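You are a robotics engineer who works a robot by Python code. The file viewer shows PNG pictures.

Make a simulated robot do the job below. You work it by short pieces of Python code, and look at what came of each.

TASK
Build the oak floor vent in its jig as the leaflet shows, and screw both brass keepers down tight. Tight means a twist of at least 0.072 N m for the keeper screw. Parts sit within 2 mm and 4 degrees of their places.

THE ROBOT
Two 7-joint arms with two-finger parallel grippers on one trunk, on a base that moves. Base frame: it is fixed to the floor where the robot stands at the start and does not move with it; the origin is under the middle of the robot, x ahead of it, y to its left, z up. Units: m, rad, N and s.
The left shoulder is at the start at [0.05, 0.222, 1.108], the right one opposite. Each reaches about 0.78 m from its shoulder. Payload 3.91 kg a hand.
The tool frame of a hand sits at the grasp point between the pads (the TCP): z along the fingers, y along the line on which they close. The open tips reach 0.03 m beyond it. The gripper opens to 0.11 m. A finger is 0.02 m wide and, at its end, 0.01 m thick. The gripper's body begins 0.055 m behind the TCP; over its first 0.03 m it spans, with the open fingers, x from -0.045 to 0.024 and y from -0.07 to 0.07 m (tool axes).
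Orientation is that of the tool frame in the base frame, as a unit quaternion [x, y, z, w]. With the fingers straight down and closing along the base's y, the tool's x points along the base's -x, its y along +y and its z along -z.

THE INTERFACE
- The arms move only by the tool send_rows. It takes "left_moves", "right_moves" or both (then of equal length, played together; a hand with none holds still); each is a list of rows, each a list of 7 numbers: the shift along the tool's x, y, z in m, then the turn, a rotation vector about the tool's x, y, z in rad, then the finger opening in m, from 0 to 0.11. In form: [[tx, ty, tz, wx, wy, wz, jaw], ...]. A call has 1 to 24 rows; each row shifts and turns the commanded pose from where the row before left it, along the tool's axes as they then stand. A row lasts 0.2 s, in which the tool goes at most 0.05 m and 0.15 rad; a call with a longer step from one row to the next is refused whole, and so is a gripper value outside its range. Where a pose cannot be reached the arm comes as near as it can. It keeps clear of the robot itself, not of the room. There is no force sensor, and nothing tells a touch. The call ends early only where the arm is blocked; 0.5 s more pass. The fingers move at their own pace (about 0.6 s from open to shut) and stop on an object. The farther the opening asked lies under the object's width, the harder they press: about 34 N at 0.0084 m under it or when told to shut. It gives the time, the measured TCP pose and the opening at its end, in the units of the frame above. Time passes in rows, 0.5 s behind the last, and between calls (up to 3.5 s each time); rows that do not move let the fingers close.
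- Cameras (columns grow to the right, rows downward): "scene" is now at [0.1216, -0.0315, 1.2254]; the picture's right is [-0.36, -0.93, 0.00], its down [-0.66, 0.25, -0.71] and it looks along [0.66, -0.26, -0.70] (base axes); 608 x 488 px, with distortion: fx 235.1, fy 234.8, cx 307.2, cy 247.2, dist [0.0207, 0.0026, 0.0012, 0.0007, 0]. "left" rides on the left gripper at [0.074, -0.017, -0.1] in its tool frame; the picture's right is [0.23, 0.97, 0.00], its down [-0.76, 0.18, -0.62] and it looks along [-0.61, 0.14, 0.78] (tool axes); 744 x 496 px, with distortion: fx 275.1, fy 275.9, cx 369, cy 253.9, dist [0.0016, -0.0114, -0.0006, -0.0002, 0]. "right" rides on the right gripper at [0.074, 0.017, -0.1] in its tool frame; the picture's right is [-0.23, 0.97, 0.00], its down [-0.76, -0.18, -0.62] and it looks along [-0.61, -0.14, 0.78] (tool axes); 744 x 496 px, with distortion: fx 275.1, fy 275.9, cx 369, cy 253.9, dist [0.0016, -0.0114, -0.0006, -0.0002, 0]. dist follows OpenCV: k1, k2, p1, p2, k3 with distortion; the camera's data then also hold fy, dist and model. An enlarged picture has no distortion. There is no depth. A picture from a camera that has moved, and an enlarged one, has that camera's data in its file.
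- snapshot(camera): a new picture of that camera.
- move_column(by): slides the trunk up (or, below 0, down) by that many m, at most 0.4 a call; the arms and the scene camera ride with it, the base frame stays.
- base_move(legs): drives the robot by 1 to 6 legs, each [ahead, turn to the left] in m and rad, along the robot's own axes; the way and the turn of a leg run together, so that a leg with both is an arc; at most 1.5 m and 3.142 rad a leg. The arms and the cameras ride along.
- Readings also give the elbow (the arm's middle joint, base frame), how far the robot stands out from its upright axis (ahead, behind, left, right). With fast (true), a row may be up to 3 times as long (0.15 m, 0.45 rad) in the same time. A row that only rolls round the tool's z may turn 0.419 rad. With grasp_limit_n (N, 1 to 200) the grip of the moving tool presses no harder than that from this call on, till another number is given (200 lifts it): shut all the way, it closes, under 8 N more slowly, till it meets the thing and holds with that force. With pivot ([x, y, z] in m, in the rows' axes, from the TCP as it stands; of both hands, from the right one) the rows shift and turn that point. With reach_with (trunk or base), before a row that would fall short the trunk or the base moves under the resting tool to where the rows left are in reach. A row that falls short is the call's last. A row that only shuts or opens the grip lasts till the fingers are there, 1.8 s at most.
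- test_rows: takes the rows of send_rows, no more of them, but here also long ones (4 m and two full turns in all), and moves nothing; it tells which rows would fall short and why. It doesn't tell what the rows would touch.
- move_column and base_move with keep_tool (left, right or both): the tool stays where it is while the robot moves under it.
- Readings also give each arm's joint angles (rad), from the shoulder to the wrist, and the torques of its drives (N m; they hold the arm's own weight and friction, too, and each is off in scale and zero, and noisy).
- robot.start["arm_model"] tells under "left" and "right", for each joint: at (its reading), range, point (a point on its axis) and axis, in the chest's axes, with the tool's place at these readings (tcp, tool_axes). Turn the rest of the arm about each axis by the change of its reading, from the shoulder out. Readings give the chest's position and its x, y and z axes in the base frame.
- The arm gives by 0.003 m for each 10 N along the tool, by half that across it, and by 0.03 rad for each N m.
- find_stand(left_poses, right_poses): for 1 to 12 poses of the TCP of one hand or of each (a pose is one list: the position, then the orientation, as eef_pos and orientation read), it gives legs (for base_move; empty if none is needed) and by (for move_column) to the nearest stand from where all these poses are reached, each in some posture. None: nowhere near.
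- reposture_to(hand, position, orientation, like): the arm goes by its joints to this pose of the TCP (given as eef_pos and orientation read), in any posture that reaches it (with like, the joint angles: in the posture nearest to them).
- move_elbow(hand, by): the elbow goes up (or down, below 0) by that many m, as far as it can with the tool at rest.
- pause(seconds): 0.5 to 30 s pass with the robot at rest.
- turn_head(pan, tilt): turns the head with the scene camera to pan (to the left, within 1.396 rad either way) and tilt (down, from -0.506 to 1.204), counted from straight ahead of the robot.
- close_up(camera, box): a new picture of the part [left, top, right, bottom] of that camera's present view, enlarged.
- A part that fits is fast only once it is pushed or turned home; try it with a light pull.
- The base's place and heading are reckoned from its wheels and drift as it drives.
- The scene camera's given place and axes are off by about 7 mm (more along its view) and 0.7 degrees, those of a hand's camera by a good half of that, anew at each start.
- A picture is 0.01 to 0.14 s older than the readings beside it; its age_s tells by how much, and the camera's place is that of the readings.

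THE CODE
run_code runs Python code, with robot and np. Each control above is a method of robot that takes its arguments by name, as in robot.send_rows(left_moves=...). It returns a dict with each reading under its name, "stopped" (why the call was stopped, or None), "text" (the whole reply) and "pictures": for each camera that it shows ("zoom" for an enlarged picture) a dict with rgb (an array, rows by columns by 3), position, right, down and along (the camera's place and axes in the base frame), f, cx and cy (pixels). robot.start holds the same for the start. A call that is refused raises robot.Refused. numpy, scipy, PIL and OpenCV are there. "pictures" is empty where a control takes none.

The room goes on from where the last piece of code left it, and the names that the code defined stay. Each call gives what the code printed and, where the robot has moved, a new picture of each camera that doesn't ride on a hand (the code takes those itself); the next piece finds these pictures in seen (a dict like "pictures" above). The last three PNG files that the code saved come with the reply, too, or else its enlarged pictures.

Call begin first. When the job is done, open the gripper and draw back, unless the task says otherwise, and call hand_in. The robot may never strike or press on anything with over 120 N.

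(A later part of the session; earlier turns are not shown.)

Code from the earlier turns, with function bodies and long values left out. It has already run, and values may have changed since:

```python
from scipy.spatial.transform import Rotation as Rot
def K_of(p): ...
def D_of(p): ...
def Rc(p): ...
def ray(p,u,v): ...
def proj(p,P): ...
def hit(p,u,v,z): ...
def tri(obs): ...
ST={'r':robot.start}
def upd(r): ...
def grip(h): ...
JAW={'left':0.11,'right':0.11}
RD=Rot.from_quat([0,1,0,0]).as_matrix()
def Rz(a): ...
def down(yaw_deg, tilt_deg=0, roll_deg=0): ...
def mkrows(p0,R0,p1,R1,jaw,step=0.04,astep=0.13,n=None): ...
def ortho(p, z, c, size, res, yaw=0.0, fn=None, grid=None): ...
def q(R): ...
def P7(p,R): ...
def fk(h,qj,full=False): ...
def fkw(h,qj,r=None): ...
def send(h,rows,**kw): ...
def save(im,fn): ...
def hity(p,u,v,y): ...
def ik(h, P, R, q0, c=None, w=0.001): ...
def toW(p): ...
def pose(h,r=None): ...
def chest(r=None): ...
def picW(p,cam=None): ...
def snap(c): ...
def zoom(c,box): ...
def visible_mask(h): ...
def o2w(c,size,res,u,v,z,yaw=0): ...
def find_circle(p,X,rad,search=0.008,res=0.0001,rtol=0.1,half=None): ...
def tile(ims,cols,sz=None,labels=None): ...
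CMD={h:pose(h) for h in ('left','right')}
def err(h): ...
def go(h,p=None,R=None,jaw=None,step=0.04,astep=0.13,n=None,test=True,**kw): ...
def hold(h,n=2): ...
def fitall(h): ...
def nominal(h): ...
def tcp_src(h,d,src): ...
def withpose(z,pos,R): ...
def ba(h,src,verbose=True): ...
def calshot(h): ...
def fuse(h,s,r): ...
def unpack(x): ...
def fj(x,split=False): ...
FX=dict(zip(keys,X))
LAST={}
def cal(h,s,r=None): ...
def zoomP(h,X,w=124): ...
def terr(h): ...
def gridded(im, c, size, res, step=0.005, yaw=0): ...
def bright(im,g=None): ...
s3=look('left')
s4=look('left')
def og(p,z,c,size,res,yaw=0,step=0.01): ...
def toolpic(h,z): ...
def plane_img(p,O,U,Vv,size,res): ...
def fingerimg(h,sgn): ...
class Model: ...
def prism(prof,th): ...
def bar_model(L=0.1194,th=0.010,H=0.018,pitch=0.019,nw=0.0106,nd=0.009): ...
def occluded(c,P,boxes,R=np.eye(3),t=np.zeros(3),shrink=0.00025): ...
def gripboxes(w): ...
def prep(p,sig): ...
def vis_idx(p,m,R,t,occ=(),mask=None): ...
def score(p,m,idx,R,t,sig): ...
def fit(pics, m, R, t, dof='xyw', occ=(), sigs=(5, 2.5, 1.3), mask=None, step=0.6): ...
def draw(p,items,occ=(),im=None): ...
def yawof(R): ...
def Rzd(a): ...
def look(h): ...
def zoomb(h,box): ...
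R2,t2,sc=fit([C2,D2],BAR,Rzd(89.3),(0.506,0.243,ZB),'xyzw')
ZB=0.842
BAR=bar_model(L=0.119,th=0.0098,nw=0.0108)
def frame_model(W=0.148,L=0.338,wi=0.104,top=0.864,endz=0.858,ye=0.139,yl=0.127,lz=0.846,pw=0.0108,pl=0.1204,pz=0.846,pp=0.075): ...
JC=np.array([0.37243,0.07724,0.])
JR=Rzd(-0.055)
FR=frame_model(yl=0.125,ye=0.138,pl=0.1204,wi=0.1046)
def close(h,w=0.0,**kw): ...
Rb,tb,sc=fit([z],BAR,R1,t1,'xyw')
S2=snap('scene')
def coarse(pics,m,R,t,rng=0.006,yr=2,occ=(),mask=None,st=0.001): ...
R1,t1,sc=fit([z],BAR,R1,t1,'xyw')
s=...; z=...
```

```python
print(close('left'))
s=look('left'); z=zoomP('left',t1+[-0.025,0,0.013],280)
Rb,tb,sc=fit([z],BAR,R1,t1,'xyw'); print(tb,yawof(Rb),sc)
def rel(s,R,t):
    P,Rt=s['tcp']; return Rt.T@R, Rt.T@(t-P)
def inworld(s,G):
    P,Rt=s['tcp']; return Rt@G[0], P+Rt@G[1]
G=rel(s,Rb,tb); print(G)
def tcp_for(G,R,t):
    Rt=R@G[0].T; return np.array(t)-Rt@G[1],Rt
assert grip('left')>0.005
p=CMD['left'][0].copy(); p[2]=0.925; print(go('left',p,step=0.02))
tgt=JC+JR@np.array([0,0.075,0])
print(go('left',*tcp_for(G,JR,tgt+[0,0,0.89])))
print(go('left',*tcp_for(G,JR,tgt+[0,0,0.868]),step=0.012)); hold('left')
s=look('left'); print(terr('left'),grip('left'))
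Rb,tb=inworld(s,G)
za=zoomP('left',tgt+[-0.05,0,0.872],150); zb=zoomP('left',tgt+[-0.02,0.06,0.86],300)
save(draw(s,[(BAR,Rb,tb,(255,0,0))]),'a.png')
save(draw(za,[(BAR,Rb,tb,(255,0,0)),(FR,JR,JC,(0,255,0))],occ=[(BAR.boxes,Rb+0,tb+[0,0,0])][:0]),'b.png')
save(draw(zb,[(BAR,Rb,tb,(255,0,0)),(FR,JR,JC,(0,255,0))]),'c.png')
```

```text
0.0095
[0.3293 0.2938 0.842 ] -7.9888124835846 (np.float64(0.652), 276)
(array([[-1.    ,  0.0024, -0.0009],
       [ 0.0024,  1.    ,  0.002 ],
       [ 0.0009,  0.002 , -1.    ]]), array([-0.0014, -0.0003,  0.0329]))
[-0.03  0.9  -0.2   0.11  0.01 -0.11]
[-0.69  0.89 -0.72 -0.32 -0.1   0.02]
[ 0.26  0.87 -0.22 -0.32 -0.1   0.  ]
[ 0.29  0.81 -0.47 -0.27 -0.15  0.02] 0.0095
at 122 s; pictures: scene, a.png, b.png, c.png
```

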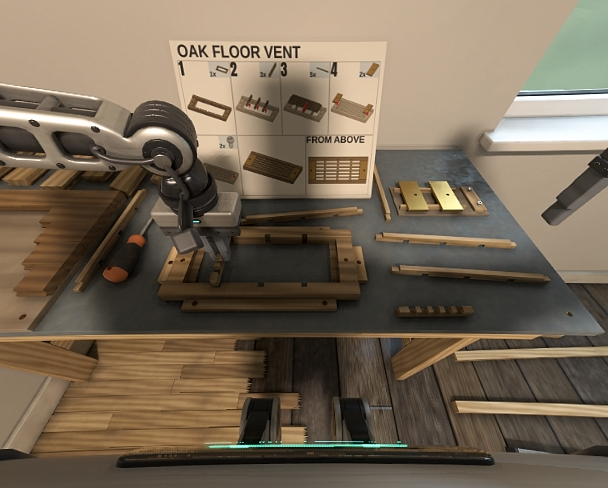

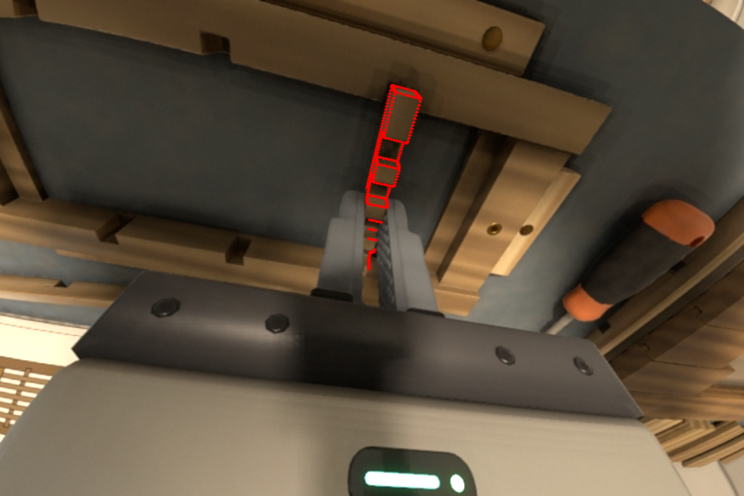

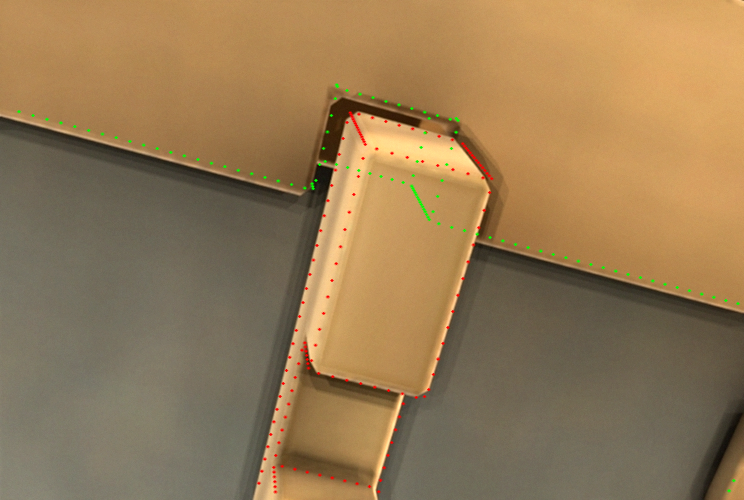

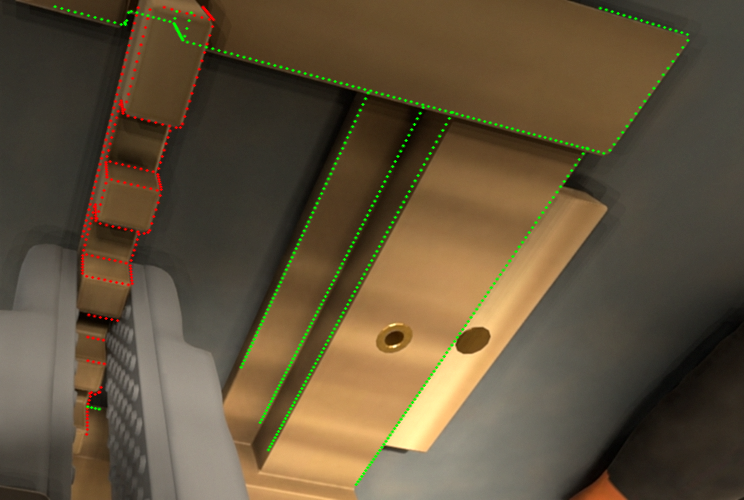

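```python
PARTS=[]   # placed parts: (model,R,t)
def occs(extra=()): return [(m.boxes,R,t) for m,R,t in list(PARTS)+list(extra)]
def seeable(s,X,occ):
    Q=(X-s['position'])@Rc(s)
    if Q[2]<0.03 or np.hypot(Q[0],Q[1])/Q[2]>1.6: return False
    u,v=proj(s,X)[0]
    if not(14<u<730 and 14<v<482): return False
    th=np.linspace(0,2*np.pi,8,endpoint=False); P=X+0.0045*np.c_[np.cos(th),np.sin(th),0*th]+[0,0,0.0003]
    o=occluded(s['position'],P,gripboxes(s['jaw']),s['tcp'][1],s['tcp'][0],shrink=0)
    for bx,R,t in [(FR.boxes,JR,JC)]+list(occ): o|=occluded(s['position'],P,bx,R,t)
    return o.sum()<=1
def fid_shift(h,occ=(),skip=(),verbose=True):
    # returns d: the world seems shifted by d in this view
    s=LAST[h]; A=np.eye(3)/0.00035**2; b_=np.zeros(3); got=[]
    for k,X in FX.items():
        if k in skip or not seeable(s,X,occ): continue
        z=zoomP(h,X); Y,rr,scv,vis=find_circle(z,X,0.00435,search=0.002,res=0.00015,rtol=0.04)
        d=Y-s['position']; d/=np.linalg.norm(d); Mx=(np.eye(3)-np.outer(d,d))/0.00012**2
        A+=Mx; b_+=Mx@(Y-X); got.append((k,np.round((Y-X)[:2]*1000,2)))
    d=np.linalg.solve(A,b_)
    if verbose: print('fid',got,'shift',np.round(d*1000,2))
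    return d,len(got)
d,n=fid_shift('left',occs([(BAR,Rb,tb)]))
zc=zoomP('left',JC+[-0.05,0,0.864],200); zd=zoomP('left',JC+[0.05,0,0.864],200)
Rf,tf,sc=fit([za,zb,zc,zd],FR,JR,JC,'xyzw',occ=occs([(BAR,Rb,tb)]),sigs=(2.5,1.3)); print((tf-JC)*1000,yawof(Rf),sc)
zz=zoomP('left',tb+[-0.015,0,0.015],200)
Rb2,tb2,sc=fit([za,zz],BAR,Rb,tb,'xyw',sigs=(2.5,1.3)); print((tb2-tb)*1000,yawof(Rb2),sc)
Rb3,tb3,sc=fit([za,zz],BAR,Rb,tb,'xyzuvw',sigs=(2.5,1.3)); print((tb3-tb)*1000,np.degrees(Rot.from_matrix(Rb3).as_rotvec()),sc)
print('bar-target',(tb2-d-tgt)*1000)
```

```text
fid [('insL', array([ 0.54, -0.03])), ('clL', array([ 0.45, -0.  ])), ('cfL', array([ 0.37, -0.12]))] shift [ 0.38 -0.15  0.17]
[ 0.5366 -0.1342  0.7852] -0.011807914387950631 (np.float64(0.683), 762)
[-0.0269 -0.0898  0.    ] -0.04806193861944752 (np.float64(0.616), 349)
[ 0.1248 -0.2126 -1.0239] [-1.3489  0.1656 -0.1449] (np.float64(0.643), 336)
bar-target [ -0.0351   0.7146 867.37  ]
at 122 s; pictures: 418_zoom.png, 419_zoom.png, 420_zoom.png
```

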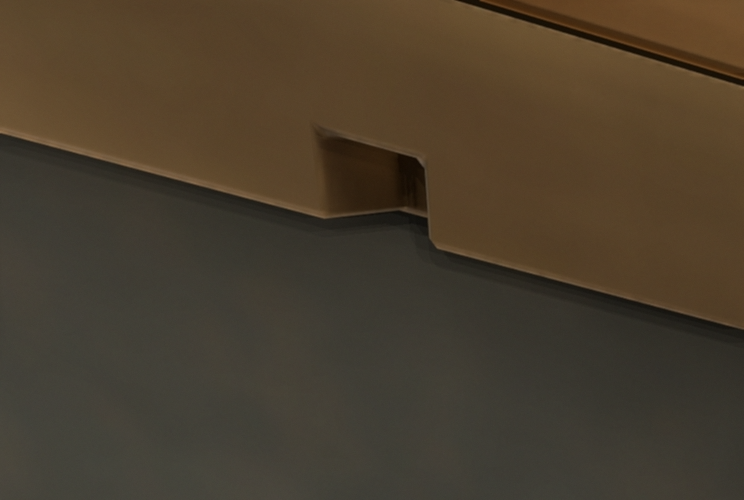

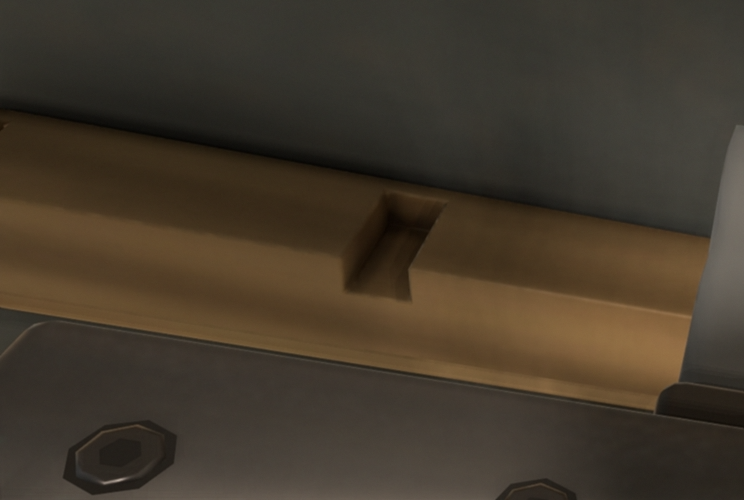

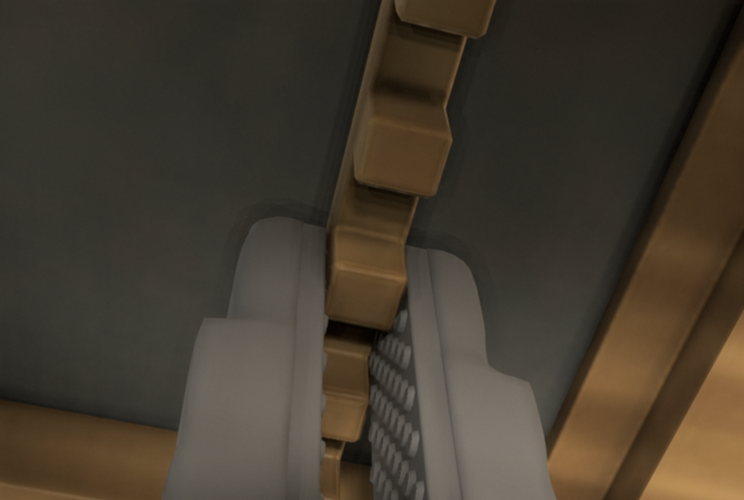

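```python
def nudge(h,d=(0,0,0),dyaw=0,n=None,step=0.004,about=None,settle=1,**kw):
    p,R=CMD[h]; Rn=Rzd(dyaw); about=p if about is None else np.array(about)
    e=go(h,about+Rn@(p-about)+np.array(d,float),Rn@R,n=n,step=step,test=False,**kw)
    if settle: hold(h,settle)
def measure(h,m,G,tR,tt,zooms,skip=(),verbose=True,dof='xyw'):
    s=look(h); Rp,tp=inworld(s,G)
    d,n=fid_shift(h,occs([(m,Rp,tp)]),skip,verbose)
    zs=[zoomP(h,tp+Rp@np.array(o),w) for o,w in zooms]
    Rq,tq,sc=fit(zs,m,Rp,tp,dof,sigs=(2.5,1.3),occ=occs([(FR,JR,JC)]))
    off=tq-d-tt; dy=(yawof(Rq@tR.T)+90)%180-90
    print('off mm',np.round(off*1000,2),'yaw',round(dy,2),'slip',np.round((tq-tp)*1000,2),round(yawof(Rq@Rp.T),2),sc,'terr',terr(h),'grip',grip(h))
    return off,dy,zs,(Rq,tq),d
BZ=[((-0.045,0,0.012),150),((-0.015,0,0.015),200)]
tB=tgt+[0,0,0.846]
nudge('left',(0.0001,-0.0007,-0.002))
off,dy,zs,(Rq,tq),d=measure('left',BAR,G,JR,tB,BZ)
if np.abs(off[:2]).max()>0.00025:
    nudge('left',(-off[0],-off[1],0)); off,dy,zs,(Rq,tq),d=measure('left',BAR,G,JR,tB,BZ)
save(bright(zs[0]),'a.png')
```

```text
fid [('insL', array([-0.27, -0.29])), ('clL', array([-0.35, -0.32])), ('cfL', array([-0.2 , -0.35]))] shift [-0.23 -0.23 -0.13]
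off mm [ 0.03  0.21 19.87] yaw 0.0 slip [-0.04 -0.1   0.  ] -0.07 (np.float64(0.616), 392) terr [-0.36  0.94 -0.26 -0.29 -0.19  0.07] grip 0.0095
at 123 s; pictures: scene, a.png
```

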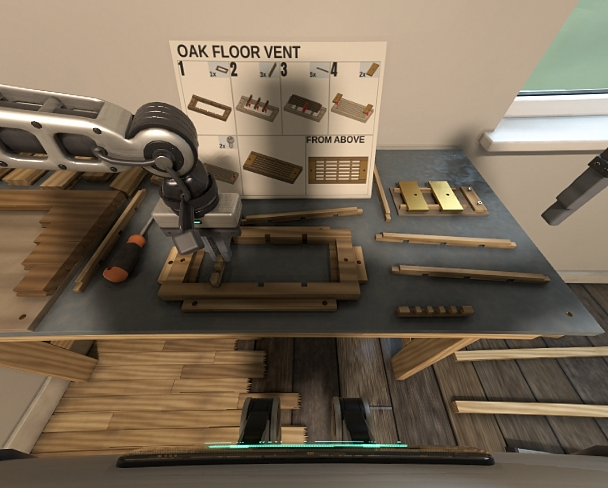

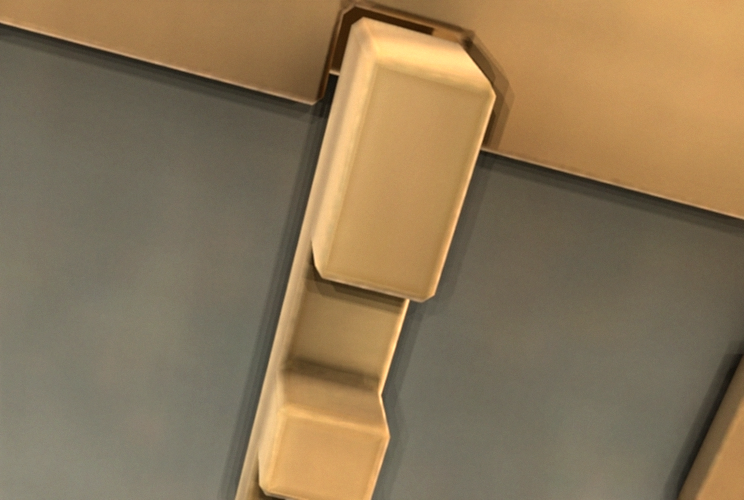

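```python
def torq(h): return np.array(ST['r'][h+'_joint torques'])
print(torq('left'))
nudge('left',(0,-0.0002,-0.006),step=0.002)
off,dy,zs,(Rq,tq),d=measure('left',BAR,G,JR,tB,BZ); print(torq('left'))
save(bright(zs[0]),'a.png')
if off[2]<0.0152:
    nudge('left',(0,0,-0.007),step=0.003)
    off,dy,zs,(Rq,tq),d=measure('left',BAR,G,JR,tB,BZ); print(torq('left'))
    save(bright(zs[0]),'b.png')
```

```text
[ 6.21 -0.27  4.48  0.28  0.1  -0.14  0.14]
fid [('insL', array([-0.17, -0.45])), ('clL', array([-0.2 , -0.41])), ('cfL', array([ 0.02, -0.27]))] shift [-0.02 -0.19 -0.27]
off mm [-0.01 -0.61 14.1 ] yaw -0.33 slip [-0.16 -0.24  0.  ] -0.34 (np.float64(0.611), 379) terr [-0.09  0.5  -0.18 -0.26 -0.22  0.01] grip 0.0095
[ 6.14 -0.85  5.02  0.88  0.13 -0.15  0.09]
fid [('insL', array([-0.46, -1.13])), ('clL', array([-0.5 , -0.63])), ('cfL', array([-0.15, -0.32]))] shift [-0.16 -0.3  -0.52]
off mm [-0.09 -0.87  6.3 ] yaw -0.34 slip [-0.13 -0.23  0.  ] -0.34 (np.float64(0.634), 356) terr [-0.29  0.08 -1.22 -0.21 -0.13  0.  ] grip 0.0095
[ 6.28 -0.98  4.6   0.68  0.07 -0.14  0.08]
at 125 s; pictures: scene, a.png, b.png
```

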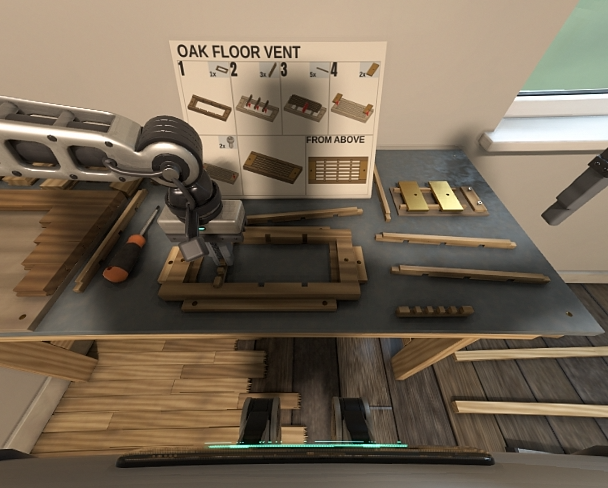

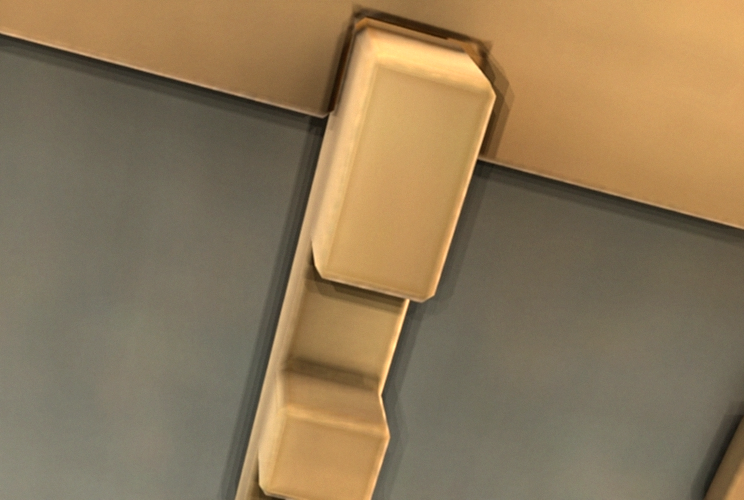

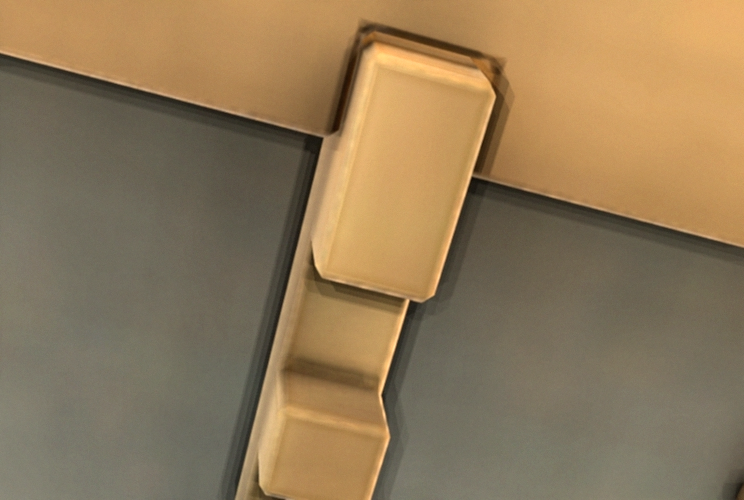

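```python
nudge('left',(0,0.0005,-0.006),step=0.002)
off,dy,zs,(Rq,tq),d=measure('left',BAR,G,JR,tB,BZ); print(torq('left'))
nudge('left',(0,0,-0.003),step=0.001)
off,dy,zs,(Rq,tq),d=measure('left',BAR,G,JR,tB,BZ); print(torq('left'))
save(bright(zs[0]),'b.png')
```

```text
fid [('insL', array([ 0.47, -0.98])), ('clL', array([ 0.44, -0.29])), ('cfL', array([ 0.41, -0.36]))] shift [ 0.46 -0.48 -0.05]
off mm [ 0.05 -0.77  1.1 ] yaw -0.31 slip [-0.1  -0.19  0.  ] -0.29 (np.float64(0.653), 355) terr [ 0.43 -0.54  0.04 -0.22 -0.16 -0.02] grip 0.0095
[ 6.65 -0.84  4.58  0.93  0.09 -0.17  0.1 ]
fid [('insL', array([-0.01, -1.26])), ('clL', array([-0.08, -0.59])), ('cfL', array([ 0.1 , -0.66]))] shift [ 0.1  -0.63 -0.24]
off mm [ 0.02 -0.77 -0.02] yaw -0.27 slip [-0.13 -0.19  0.  ] -0.29 (np.float64(0.651), 331) terr [ 0.11 -0.7   1.73 -0.18 -0.06  0.02] grip 0.0095
[ 5.32 -1.31  3.5   0.96 -0.06 -0.38  0.13]
at 128 s; pictures: scene, b.png
```

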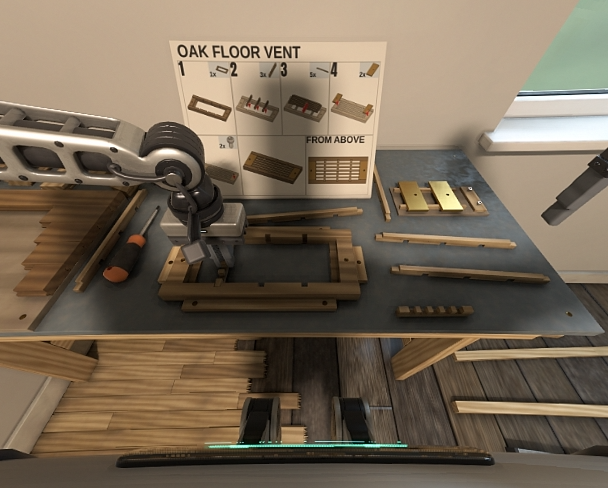

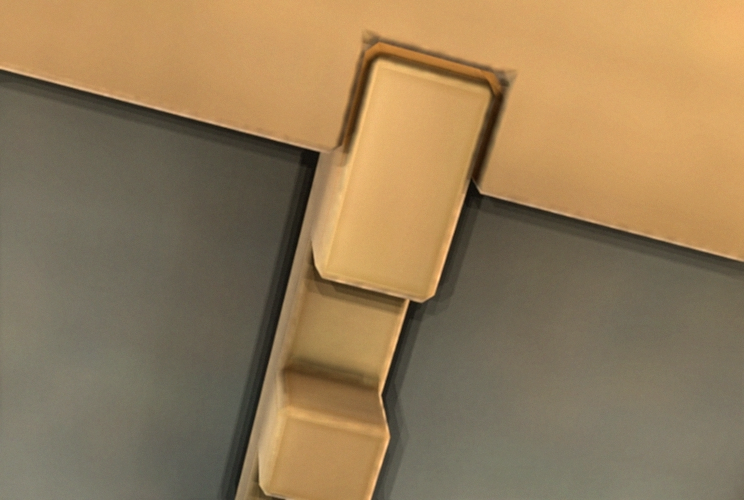

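```python
nudge('left',(0,0,-0.002),step=0.001)
off,dy,zs,(Rq,tq),d=measure('left',BAR,G,JR,tB,BZ); print(torq('left'))
nudge('left',(0,0,0.0035),step=0.002)
print(close('left',0.024))
nudge('left',(0,0,0.05),step=0.015)
s=look('left'); 
z=zoomP('left',tB+[0,0,0.018],330); save(draw(z,[(BAR,JR,tB+[0,-0.0007,0],(255,0,0))],occ=[(FR.boxes,JR,JC)]),'a.png')
```

```text
fid [('insL', array([-0.25, -0.43])), ('clL', array([-0.26,  0.33])), ('cfL', array([-0.56,  0.01]))] shift [-0.42 -0.2   0.23]
off mm [-0.08 -0.95  0.1 ] yaw -0.33 slip [-0.12 -0.19  0.  ] -0.32 (np.float64(0.656), 347) terr [-0.53 -0.56  4.33 -0.01 -0.08 -0.02] grip 0.0095
[ 4.23 -1.87  2.99  0.63 -0.01 -1.04  0.19]
0.0242
at 132 s; pictures: scene, a.png
```

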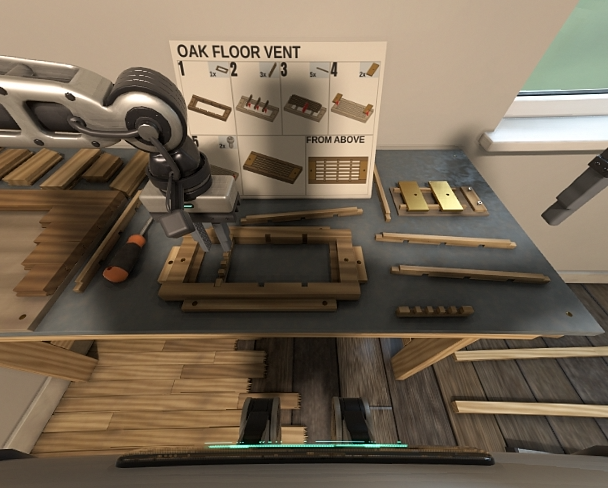

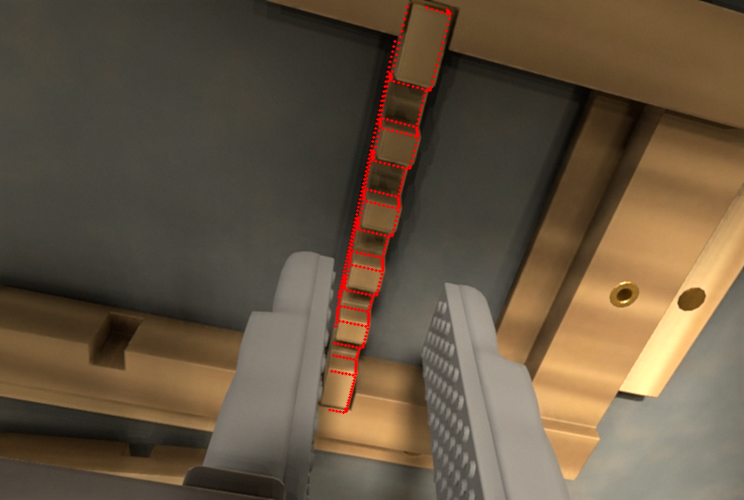

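```python
JC=JC+np.array([0,-0.0007,0])
for k in ('insL','insR'): FX[k]=FX[k]+np.array([0,-0.0007,0])
PARTS=[(BAR,JR,JC+JR@np.array([0,0.075,0.846]))]
S0w=picW(robot.start['pictures']['scene']); S2=snap('scene')
for n,a_,b_ in (('TL',(195,78),(169,41)),('TR',(355,76),(387,41)),('BL',(213,196),(198,199)),('BR',(353,191),(372,198))):
    print(n,tri([(S0w,*a_),(S2,*b_)]))
print(hit(s4,211,124,ZB), hit(s3,313,290,ZB))
P,R=CMD['left']
def boxmodel(bs):
    E=[]
    for x0,x1,y0,y1,z0,z1 in bs:
        for y in (y0,y1):
            for z in (z0,z1): E.append([(x0,y,z),(x1,y,z)])
        for x in (x0,x1):
            for z in (z0,z1): E.append([(x,y0,z),(x,y1,z)])
            for y in (y0,y1): E.append([(x,y,z0),(x,y,z1)])
    return Model(E,bs,ds=0.003)
HB=boxmodel([(-0.045,0.024,-0.07,0.07,-0.12,-0.055),(0.055,0.095,-0.045,0.01,-0.145,-0.095)])
print(go('left',(0.42,0.2,0.99),down(89)))
P,R=CMD['left']; S2=snap('scene'); u,v=proj(S2,P+[0,0,0.08])[0]; z=zoom('scene',[max(0,u-100),max(0,v-80),max(0,u-100)+200,max(0,v-80)+160])
save(draw(z,[(HB,R,P,(255,0,0))]),'a.png')
```

```text
TL (array([0.7673, 0.2888, 1.0937]), [array([0.4, 0.9]), array([-0.7, -1.3])])
TR (array([ 0.6325, -0.1293,  1.1184]), [array([ 0.5, -0.3]), array([-0.8,  0.5])])
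BL (array([0.5731, 0.2703, 0.8382]), [array([0.8, 0.6]), array([-1. , -0.7])])
BR (array([ 0.5684, -0.1527,  0.8434]), [array([ 1.2, -0.2]), array([-1.5,  0.1])])
[0.5647 0.2614 0.842 ] [0.5672 0.259  0.842 ]
[ 0.67  1.41 -0.5  -0.16 -0.02  0.12]
at 135 s; pictures: scene, a.png
```

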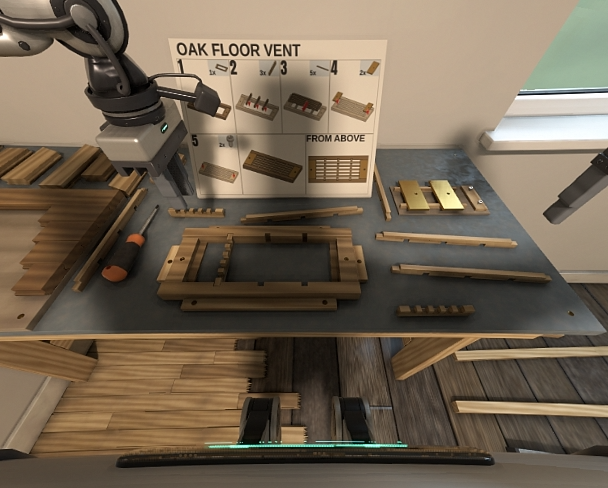

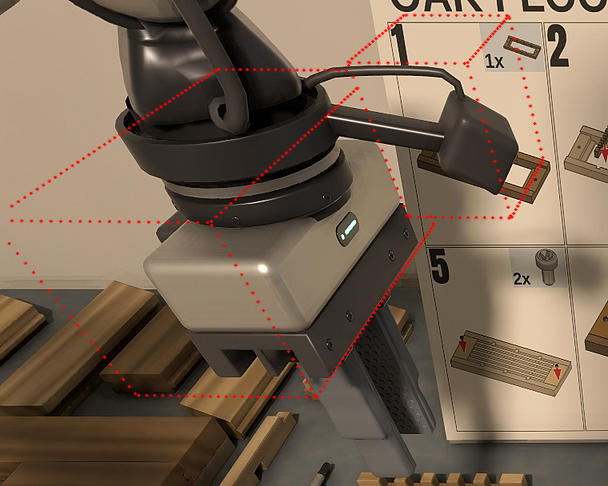

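```python
def approach(h,m,R,t,yaw,ztcp,u=0.0,jaw=0.022,zh=0.935,zo=((-0.02,0,0.013),330),rng=0.003):
    # yaw: wanted hand yaw (part's yaw or +180); returns refreshed part pose
    def gp(R,t):
        y=yawof(R); y=yaw+((y-yaw+90)%180-90); c=t+R@np.array([u,0,0]); return c,y
    c,y=gp(R,t); print(go(h,(c[0],c[1],zh),down(y),jaw=jaw)); hold(h)
    s=look(h); z=zoomP(h,np.r_[c[:2],t[2]]+Rzd(y)@np.array(zo[0]),zo[1])
    R,t=coarse([z],m,R,t,rng=rng,yr=1); R,t,sc=fit([z],m,R,t,'xyw'); print('hover fit',t,yawof(R),sc)
    save(draw(z,[(m,R,t,(255,0,0))]),'a.png')
    assert sc[0]>0.45
    c,y=gp(R,t); go(h,(c[0],c[1],ztcp+0.025),down(y),step=0.02); go(h,(c[0],c[1],ztcp),step=0.01); hold(h)
    s=look(h); z=zoomP(h,np.r_[c[:2],t[2]]+Rzd(y)@np.array(zo[0]),280)
    R,t,sc=fit([z],m,R,t,'xyw'); print('down fit',t,yawof(R),sc,terr(h),'in tool',np.round(rel(s,R,t)[1]*1000,2))
    save(draw(z,[(m,R,t,(255,0,0))]),'b.png')
    return R,t,sc[0]
def grab(h,m,R,t,**kw):
    print('grip',close(h,**kw)); s=look(h); P,Rt=s['tcp']
    zs=[zoomP(h,P+Rt@np.array([0.03,0,0.02]),220),zoomP(h,P+Rt@np.array([0.06,0,0.02]),220)]
    R,t,sc=fit(zs,m,R,t,'xyw'); G=rel(s,R,t); print('held',t,yawof(R),sc,np.round(G[1]*1000,2),np.round(np.degrees(Rot.from_matrix(G[0]@RD.T).as_rotvec()),2))
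    return G
def lift(h,z,step=0.02):
    p=CMD[h][0].copy(); p[2]=z; return go(h,p,step=step)
R2,t2,sc=approach('left',BAR,R2,np.r_[t2[:2],ZB],89,0.8755)
```

```text
[-1.37 -1.76  0.4  -0.23 -0.11  0.07]
hover fit [0.506  0.2432 0.842 ] 89.48596339240122 (np.float64(0.733), 473)
down fit [0.5061 0.2433 0.842 ] 89.14653912391135 (np.float64(0.695), 392) [-0.26 -1.32  0.03 -0.14 -0.18 -0.28] in tool [-1.52 -0.21 33.53]
at 139 s; pictures: scene, a.png, b.png
```

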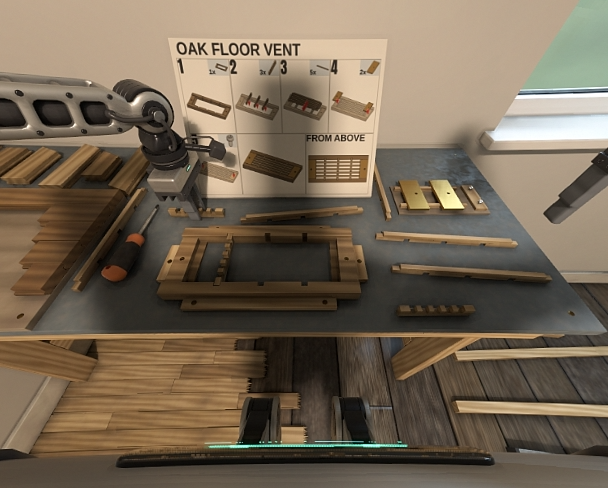

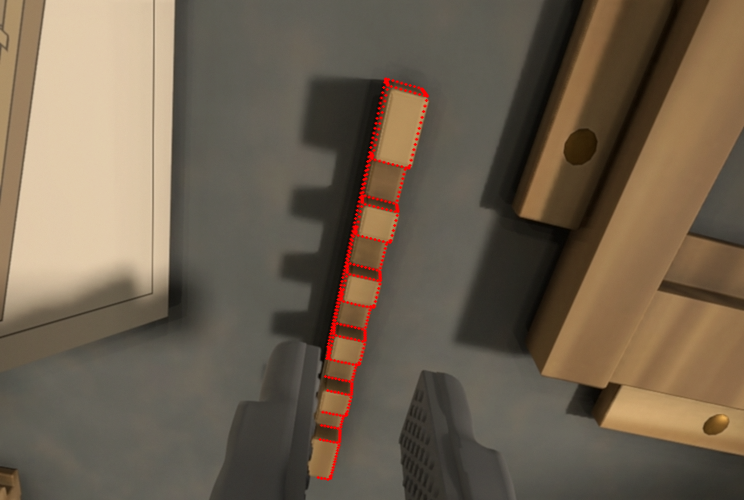

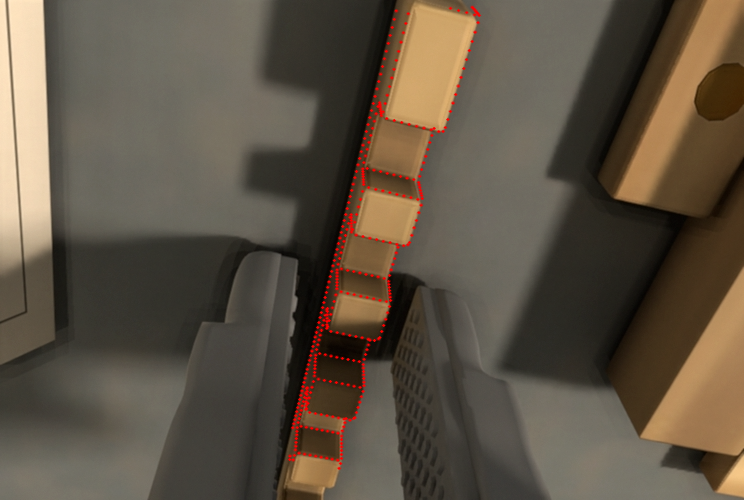

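```python
def fid_shift(h,occ=(),skip=(),verbose=True):
    # d: seeming shift of the frame in this view. Jig marks count little in x,y as the frame has some play
    s=LAST[h]; A=np.zeros((5,5)); b_=np.zeros(5); got=[]
    A[:3,:3]=np.eye(3)/0.00035**2; A[3:,3:]=np.eye(2)/0.0003**2
    for k,X in FX.items():
        if k in skip or not seeable(s,X,occ): continue
        z=zoomP(h,X); Y,rr,scv,vis=find_circle(z,X,0.00435,search=0.002,res=0.00015,rtol=0.04)
        d=Y-s['position']; d/=np.linalg.norm(d); Mx=(np.eye(3)-np.outer(d,d))/0.00012**2
        J=np.c_[np.eye(3),np.eye(3)[:,:2]*(1 if k.startswith('ins') else 0)]
        A+=J.T@Mx@J; b_+=J.T@Mx@(Y-X); got.append((k,np.round((Y-X)[:2]*1000,2).tolist()))
    x=np.linalg.solve(A,b_); d=x[:3]+np.r_[x[3:],0]
    if verbose: print('fid',got,'cam',np.round(x[:3]*1000,2),'frame',np.round(x[3:]*1000,2))
    return d,len(got)
def align(h,m,G,tR,tt,zooms,zoff,tol=0.00025,it=3,**kw):
    for i in range(it):
        off,dy,zs,pq,d=measure(h,m,G,tR,tt,zooms,**kw)
        if np.abs(off[:2]).max()<tol and abs(off[2]-zoff)<0.0008 and abs(dy)<kw.get('ytol',0.3): break
        if i<it-1: nudge(h,(-off[0],-off[1],zoff-off[2]),dyaw=-dy if abs(dy)>0.15 else 0,about=pq[1])
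    return off,dy,zs,pq,d
G=grab('left',BAR,R2,t2); assert grip('left')>0.006
lift('left',0.925)
RT=JR   # after the quarter turn the bar lies along x
tB=JC+JR@np.array([0,0,0.846])
print(go('left',*tcp_for(G,RT,tB+[0,0,0.045])))
print(go('left',*tcp_for(G,RT,tB+[0,0,0.0225]),step=0.012)); hold('left')
off,dy,zs,pq,d=measure('left',BAR,G,RT,tB,BZ)
nudge('left',(-off[0],-off[1],0.0198-off[2]))
off,dy,zs,pq,d=align('left',BAR,G,RT,tB,BZ,0.0198)
save(bright(zs[0]),'a.png')
```

```text
grip 0.0091
held [0.5064 0.2433 0.842 ] 88.97434564866792 (np.float64(0.602), 368) [-1.58 -0.49 33.46] [-0.18 -0.14  0.23]
[ 0.53  1.14  0.04 -0.19  0.04  0.11]
[ 0.46  0.7  -0.46 -0.04 -0.17  0.11]
fid [('insL', [-0.22, -0.54]), ('insR', [-0.48, -0.24]), ('cfL', [-0.16, -0.68])] cam [-0.17 -0.45 -0.17] frame [-0.09  0.01]
off mm [ 0.95  0.38 22.33] yaw 0.37 slip [0.22 0.11 0.  ] 0.25 (np.float64(0.615), 367) terr [ 0.4  -0.14 -0.34 -0.04 -0.11  0.12] grip 0.0091
fid [('insL', [0.28, 0.89]), ('insR', [-0.05, -0.38]), ('cfL', [-0.16, 0.37])] cam [-0.11 -0.02  0.5 ] frame [-0.05  0.11]
off mm [-0.14  0.14 20.32] yaw 0.37 slip [0.22 0.11 0.  ] 0.23 (np.float64(0.617), 368) terr [ 0.36  0.48  0.85  0.04 -0.12  0.14] grip 0.0091
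fid [('insL', [0.07, 0.88]), ('insR', [-0.23, -0.53]), ('cfL', [-0.38, 0.45])] cam [-0.31 -0.02  0.57] frame [-0.08  0.04]
off mm [ 0.03 -0.62 19.26] yaw -0.03 slip [0.33 0.17 0.  ] 0.35 (np.float64(0.619), 369) terr [ 0.05 -0.26  0.37 -0.01 -0.12 -0.01] grip 0.0091
fid [('insL', [0.21, 0.15]), ('insR', [-0.35, 0.36]), ('cfL', [0.13, 0.02])] cam [ 0.1  0.1 -0.1] frame [-0.1   0.04]
off mm [-0.04  0.33 19.1 ] yaw -0.1 slip [0.33 0.16 0.  ] 0.33 (np.float64(0.619), 367) terr [ 0.4   0.19 -1.    0.02 -0.12 -0.07] grip 0.0091
at 147 s; pictures: scene, a.png
```

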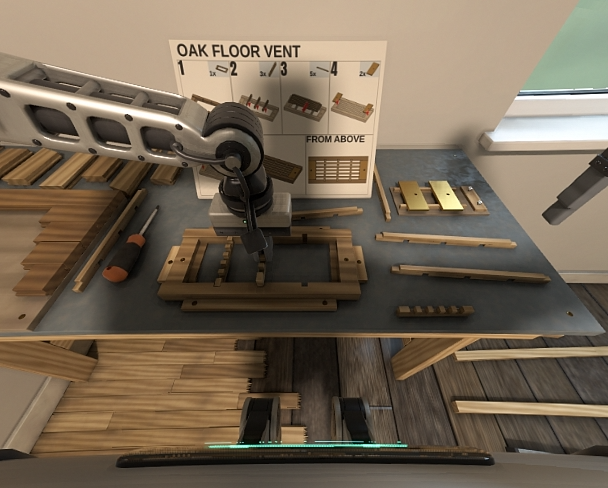

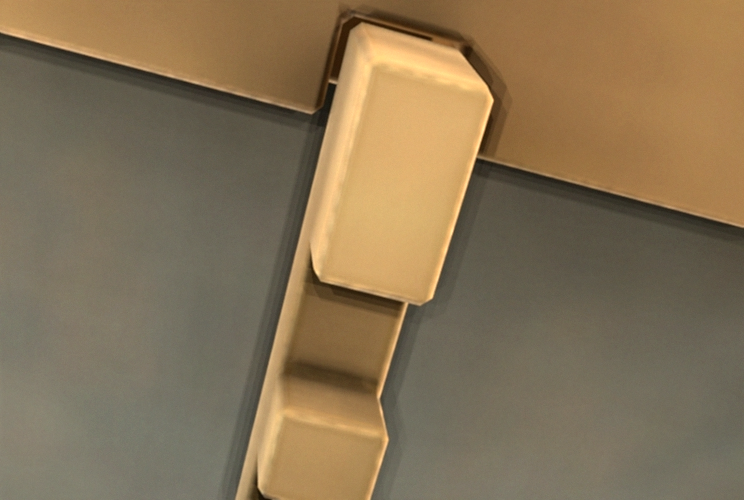

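```python
def insert(h,m,G,tR,tt,zooms,off,levels,gain=0.6,**kw):
    for lv in levels:
        nudge(h,(-gain*off[0],-gain*off[1],lv-off[2]),step=0.002)
        off,dy,zs,pq,d=measure(h,m,G,tR,tt,zooms,verbose=False,**kw); print('   torque',torq(h))
        if off[2]>max(lv,0)+0.0016: print('HELD UP'); return off,zs,False
    return off,zs,True
off,zs,ok=insert('left',BAR,G,RT,tB,BZ,off,(0.015,0.007,0.001,-0.003))
save(bright(zs[0]),'a.png')
if ok and off[2]<0.0006:
    nudge('left',(0,0,0.0025),step=0.002); print(close('left',0.024)); nudge('left',(0,0,0.05),step=0.015)
    PARTS.append((BAR,JR,tB))
    s=look('left'); z=zoomP('left',tB+[0,0,0.018],500); save(draw(z,[(m,R,t,(255,0,0)) for m,R,t in PARTS],occ=[(FR.boxes,JR,JC)]),'b.png')
```

```text
off mm [-0.2  -0.17 15.24] yaw -0.02 slip [0.35 0.18 0.  ] 0.35 (np.float64(0.624), 369) terr [ 0.64 -0.08 -0.61  0.02 -0.15 -0.  ] grip 0.0091
   torque [ 6.91  0.29  5.    0.4   0.08 -0.17  0.07]
off mm [-0.21 -0.13  7.31] yaw -0.0 slip [0.32 0.18 0.  ] 0.36 (np.float64(0.628), 335) terr [-0.28 -0.21 -0.26 -0.01 -0.16  0.01] grip 0.0091
   torque [ 6.89 -0.66  4.68  0.45  0.11 -0.19  0.14]
off mm [-0.23 -0.07  0.71] yaw -0.14 slip [0.28 0.13 0.  ] 0.25 (np.float64(0.673), 325) terr [-0.13 -0.53 -0.75 -0.05 -0.15 -0.02] grip 0.0091
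   torque [ 7.2  -0.5   5.01  0.15  0.07 -0.19  0.12]
off mm [-0.13 -0.27 -0.54] yaw -0.27 slip [0.37 0.09 0.  ] 0.14 (np.float64(0.658), 328) terr [ 0.25 -0.79  1.98  0.04  0.03 -0.04] grip 0.0091
   torque [ 5.97 -1.17  3.85  0.32 -0.02 -0.36  0.11]
0.0243
at 156 s; pictures: scene, a.png, b.png
```

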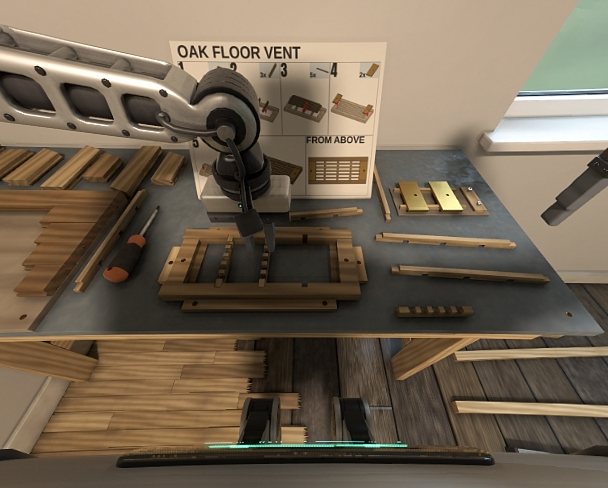

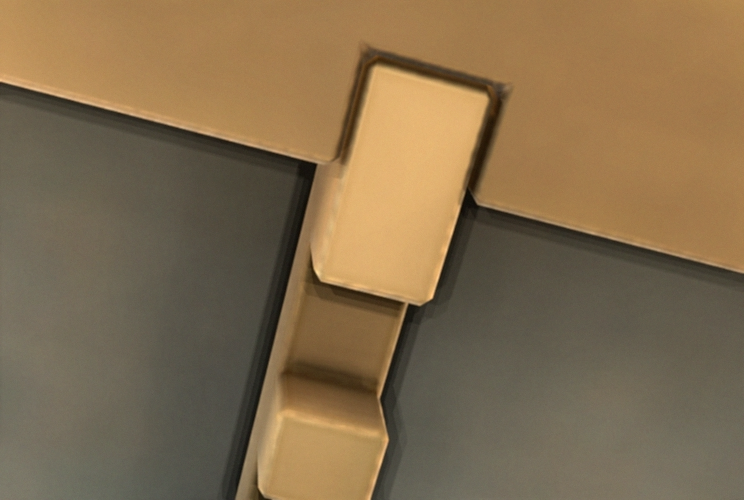

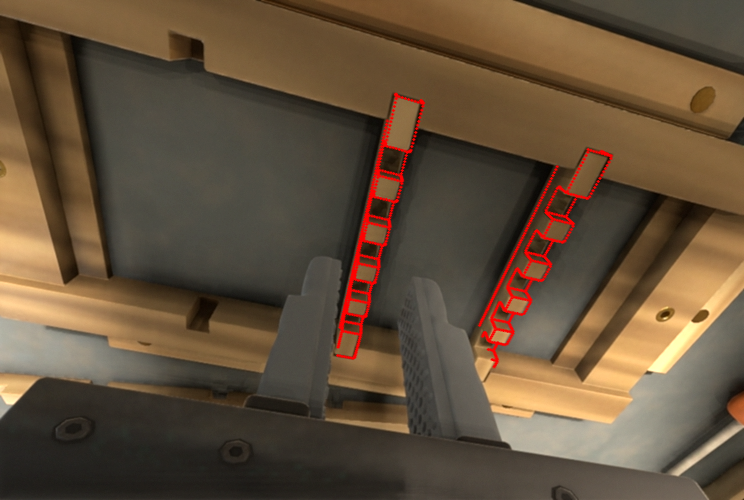

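```python
lift('left',0.97); print(go('left',(0.36,0.40,1.0),down(10)))
print(go('right',(0.285,-0.19,0.95),down(90),jaw=0.022)); hold('right'); print(ST['r']['right_joint angles'])
s=look('right'); print(terr('right'))
z=zoomP('right',(0.28,-0.22,0.855),330)
R3,t3=coarse([z],BAR,Rzd(90),(0.28,-0.207,ZB),rng=0.009,yr=2); R3,t3,sc=fit([z],BAR,R3,t3,'xyw'); print(t3,yawof(R3),sc)
save(draw(z,[(BAR,R3,t3,(255,0,0))]),'c.png'); save(s,'a.png')
```

```text
[ 0.45 -0.54 -0.8   0.05 -0.22 -0.26]
[ 0.3   0.97 -1.4   0.07  0.09  0.2 ]
[1.789, 1.042, -1.658, 2.438, 1.723, -1.553, -0.182]
[-0.01  0.64 -1.32  0.04  0.15  0.08]
[ 0.2736 -0.2116  0.842 ] 90.85345080329661 (np.float64(0.773), 494)
at 163 s; pictures: scene, c.png, a.png
```

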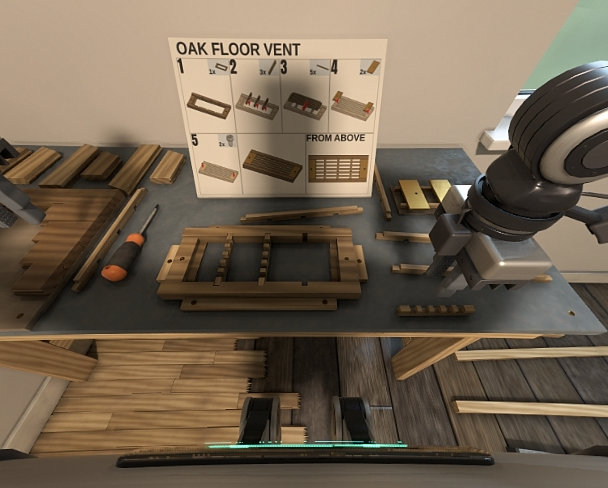

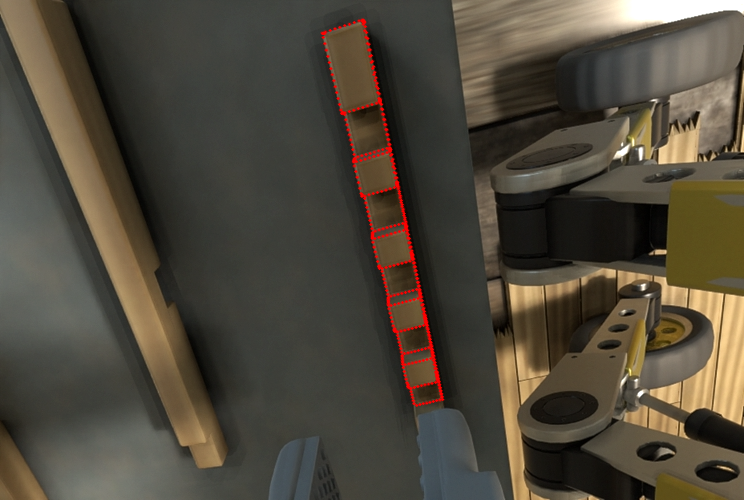

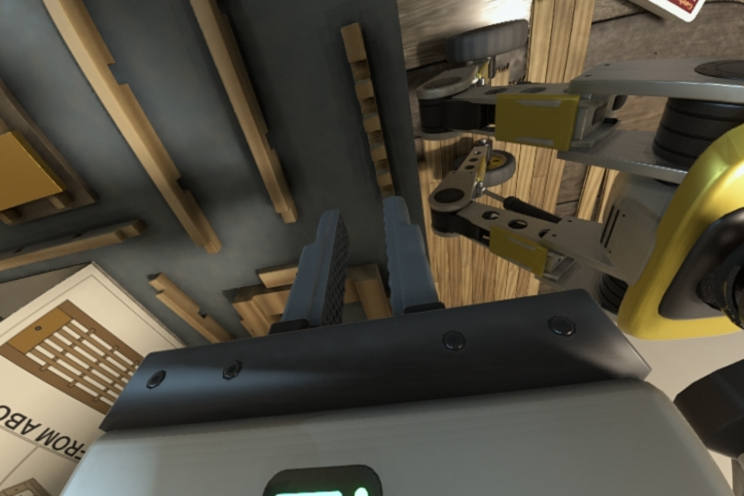

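```python
R3,t3,sc=approach('right',BAR,R3,t3,90,0.8765); print(ST['r']['right_joint angles'])
assert sc>0.5
G=grab('right',BAR,R3,t3); assert grip('right')>0.006
lift('right',0.925)
tB=JC+JR@np.array([0,-0.075,0.846])
print(go('right',*tcp_for(G,RT,tB+[0,0,0.045])))
print(go('right',*tcp_for(G,RT,tB+[0,0,0.0225]),step=0.012)); hold('right')
off,dy,zs,pq,d=measure('right',BAR,G,RT,tB,BZ)
nudge('right',(-off[0],-off[1],0.0198-off[2]))
off,dy,zs,pq,d=align('right',BAR,G,RT,tB,BZ,0.0198,tol=0.0003)
save(bright(zs[0]),'c.png')
```

```text
[-1.47 -1.23 -1.5  -0.03  0.16  0.24]
hover fit [ 0.274 -0.212  0.842] 90.48871668393821 (np.float64(0.691), 517)
down fit [ 0.2738 -0.2121  0.842 ] 90.70998650054625 (np.float64(0.646), 365) [ 1.02 -0.01 -2.99  0.01  0.15 -0.01] in tool [ 0.14  1.08 31.52]
[1.628, 1.134, -1.852, 2.473, 1.408, -1.412, -0.23]
grip 0.0095
held [ 0.2751 -0.2115  0.842 ] 90.50238091447314 (np.float64(0.619), 381) [-0.54 -0.17 31.51] [ 0.15  0.01 -0.08]
[ 0.01  0.65 -2.71  0.05  0.27 -0.06]
[ 0.14  0.58  0.39  0.05  0.27 -0.04]
fid [('insR', [0.31, -0.9]), ('clR', [0.28, -1.18]), ('cfR', [-0.08, -0.68])] cam [-0.05 -0.51  0.58] frame [0.04 0.02]
off mm [-0.1   0.83 21.61] yaw 0.43 slip [-0.1   0.23  0.  ] 0.33 (np.float64(0.603), 381) terr [ 0.06  0.06 -0.31  0.08  0.13  0.1 ] grip 0.0095
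fid [('insR', [-0.97, 0.04]), ('clR', [-0.94, -0.24]), ('cfR', [-0.99, 0.01])] cam [-0.94 -0.04  0.08] frame [-0.05  0.11]
off mm [-0.08 -0.28 19.34] yaw 0.38 slip [-0.1   0.17  0.  ] 0.24 (np.float64(0.604), 381) terr [-1.    0.43 -1.27  0.04  0.13  0.14] grip 0.0095
fid [('insR', [0.09, -0.1]), ('clR', [0.06, -0.35]), ('cfR', [0.16, -0.04])] cam [ 0.07 -0.12  0.08] frame [-0.02  0.06]
off mm [ 0.08  0.7  20.21] yaw -0.13 slip [-0.1   0.25  0.  ] 0.35 (np.float64(0.604), 381) terr [ 0.19  0.93 -0.85  0.05  0.25 -0.09] grip 0.0095
fid [('insR', [-0.29, 0.01]), ('clR', [-0.3, -0.24]), ('cfR', [-0.44, -0.01])] cam [-0.4   0.    0.17] frame [0.02 0.1 ]
off mm [-0.1  -0.22 19.43] yaw -0.09 slip [-0.09  0.19  0.  ] 0.26 (np.float64(0.608), 381) terr [-0.39  0.9  -1.13  0.1   0.16  0.04] grip 0.0095
at 175 s; pictures: scene, a.png, b.png, c.png
```

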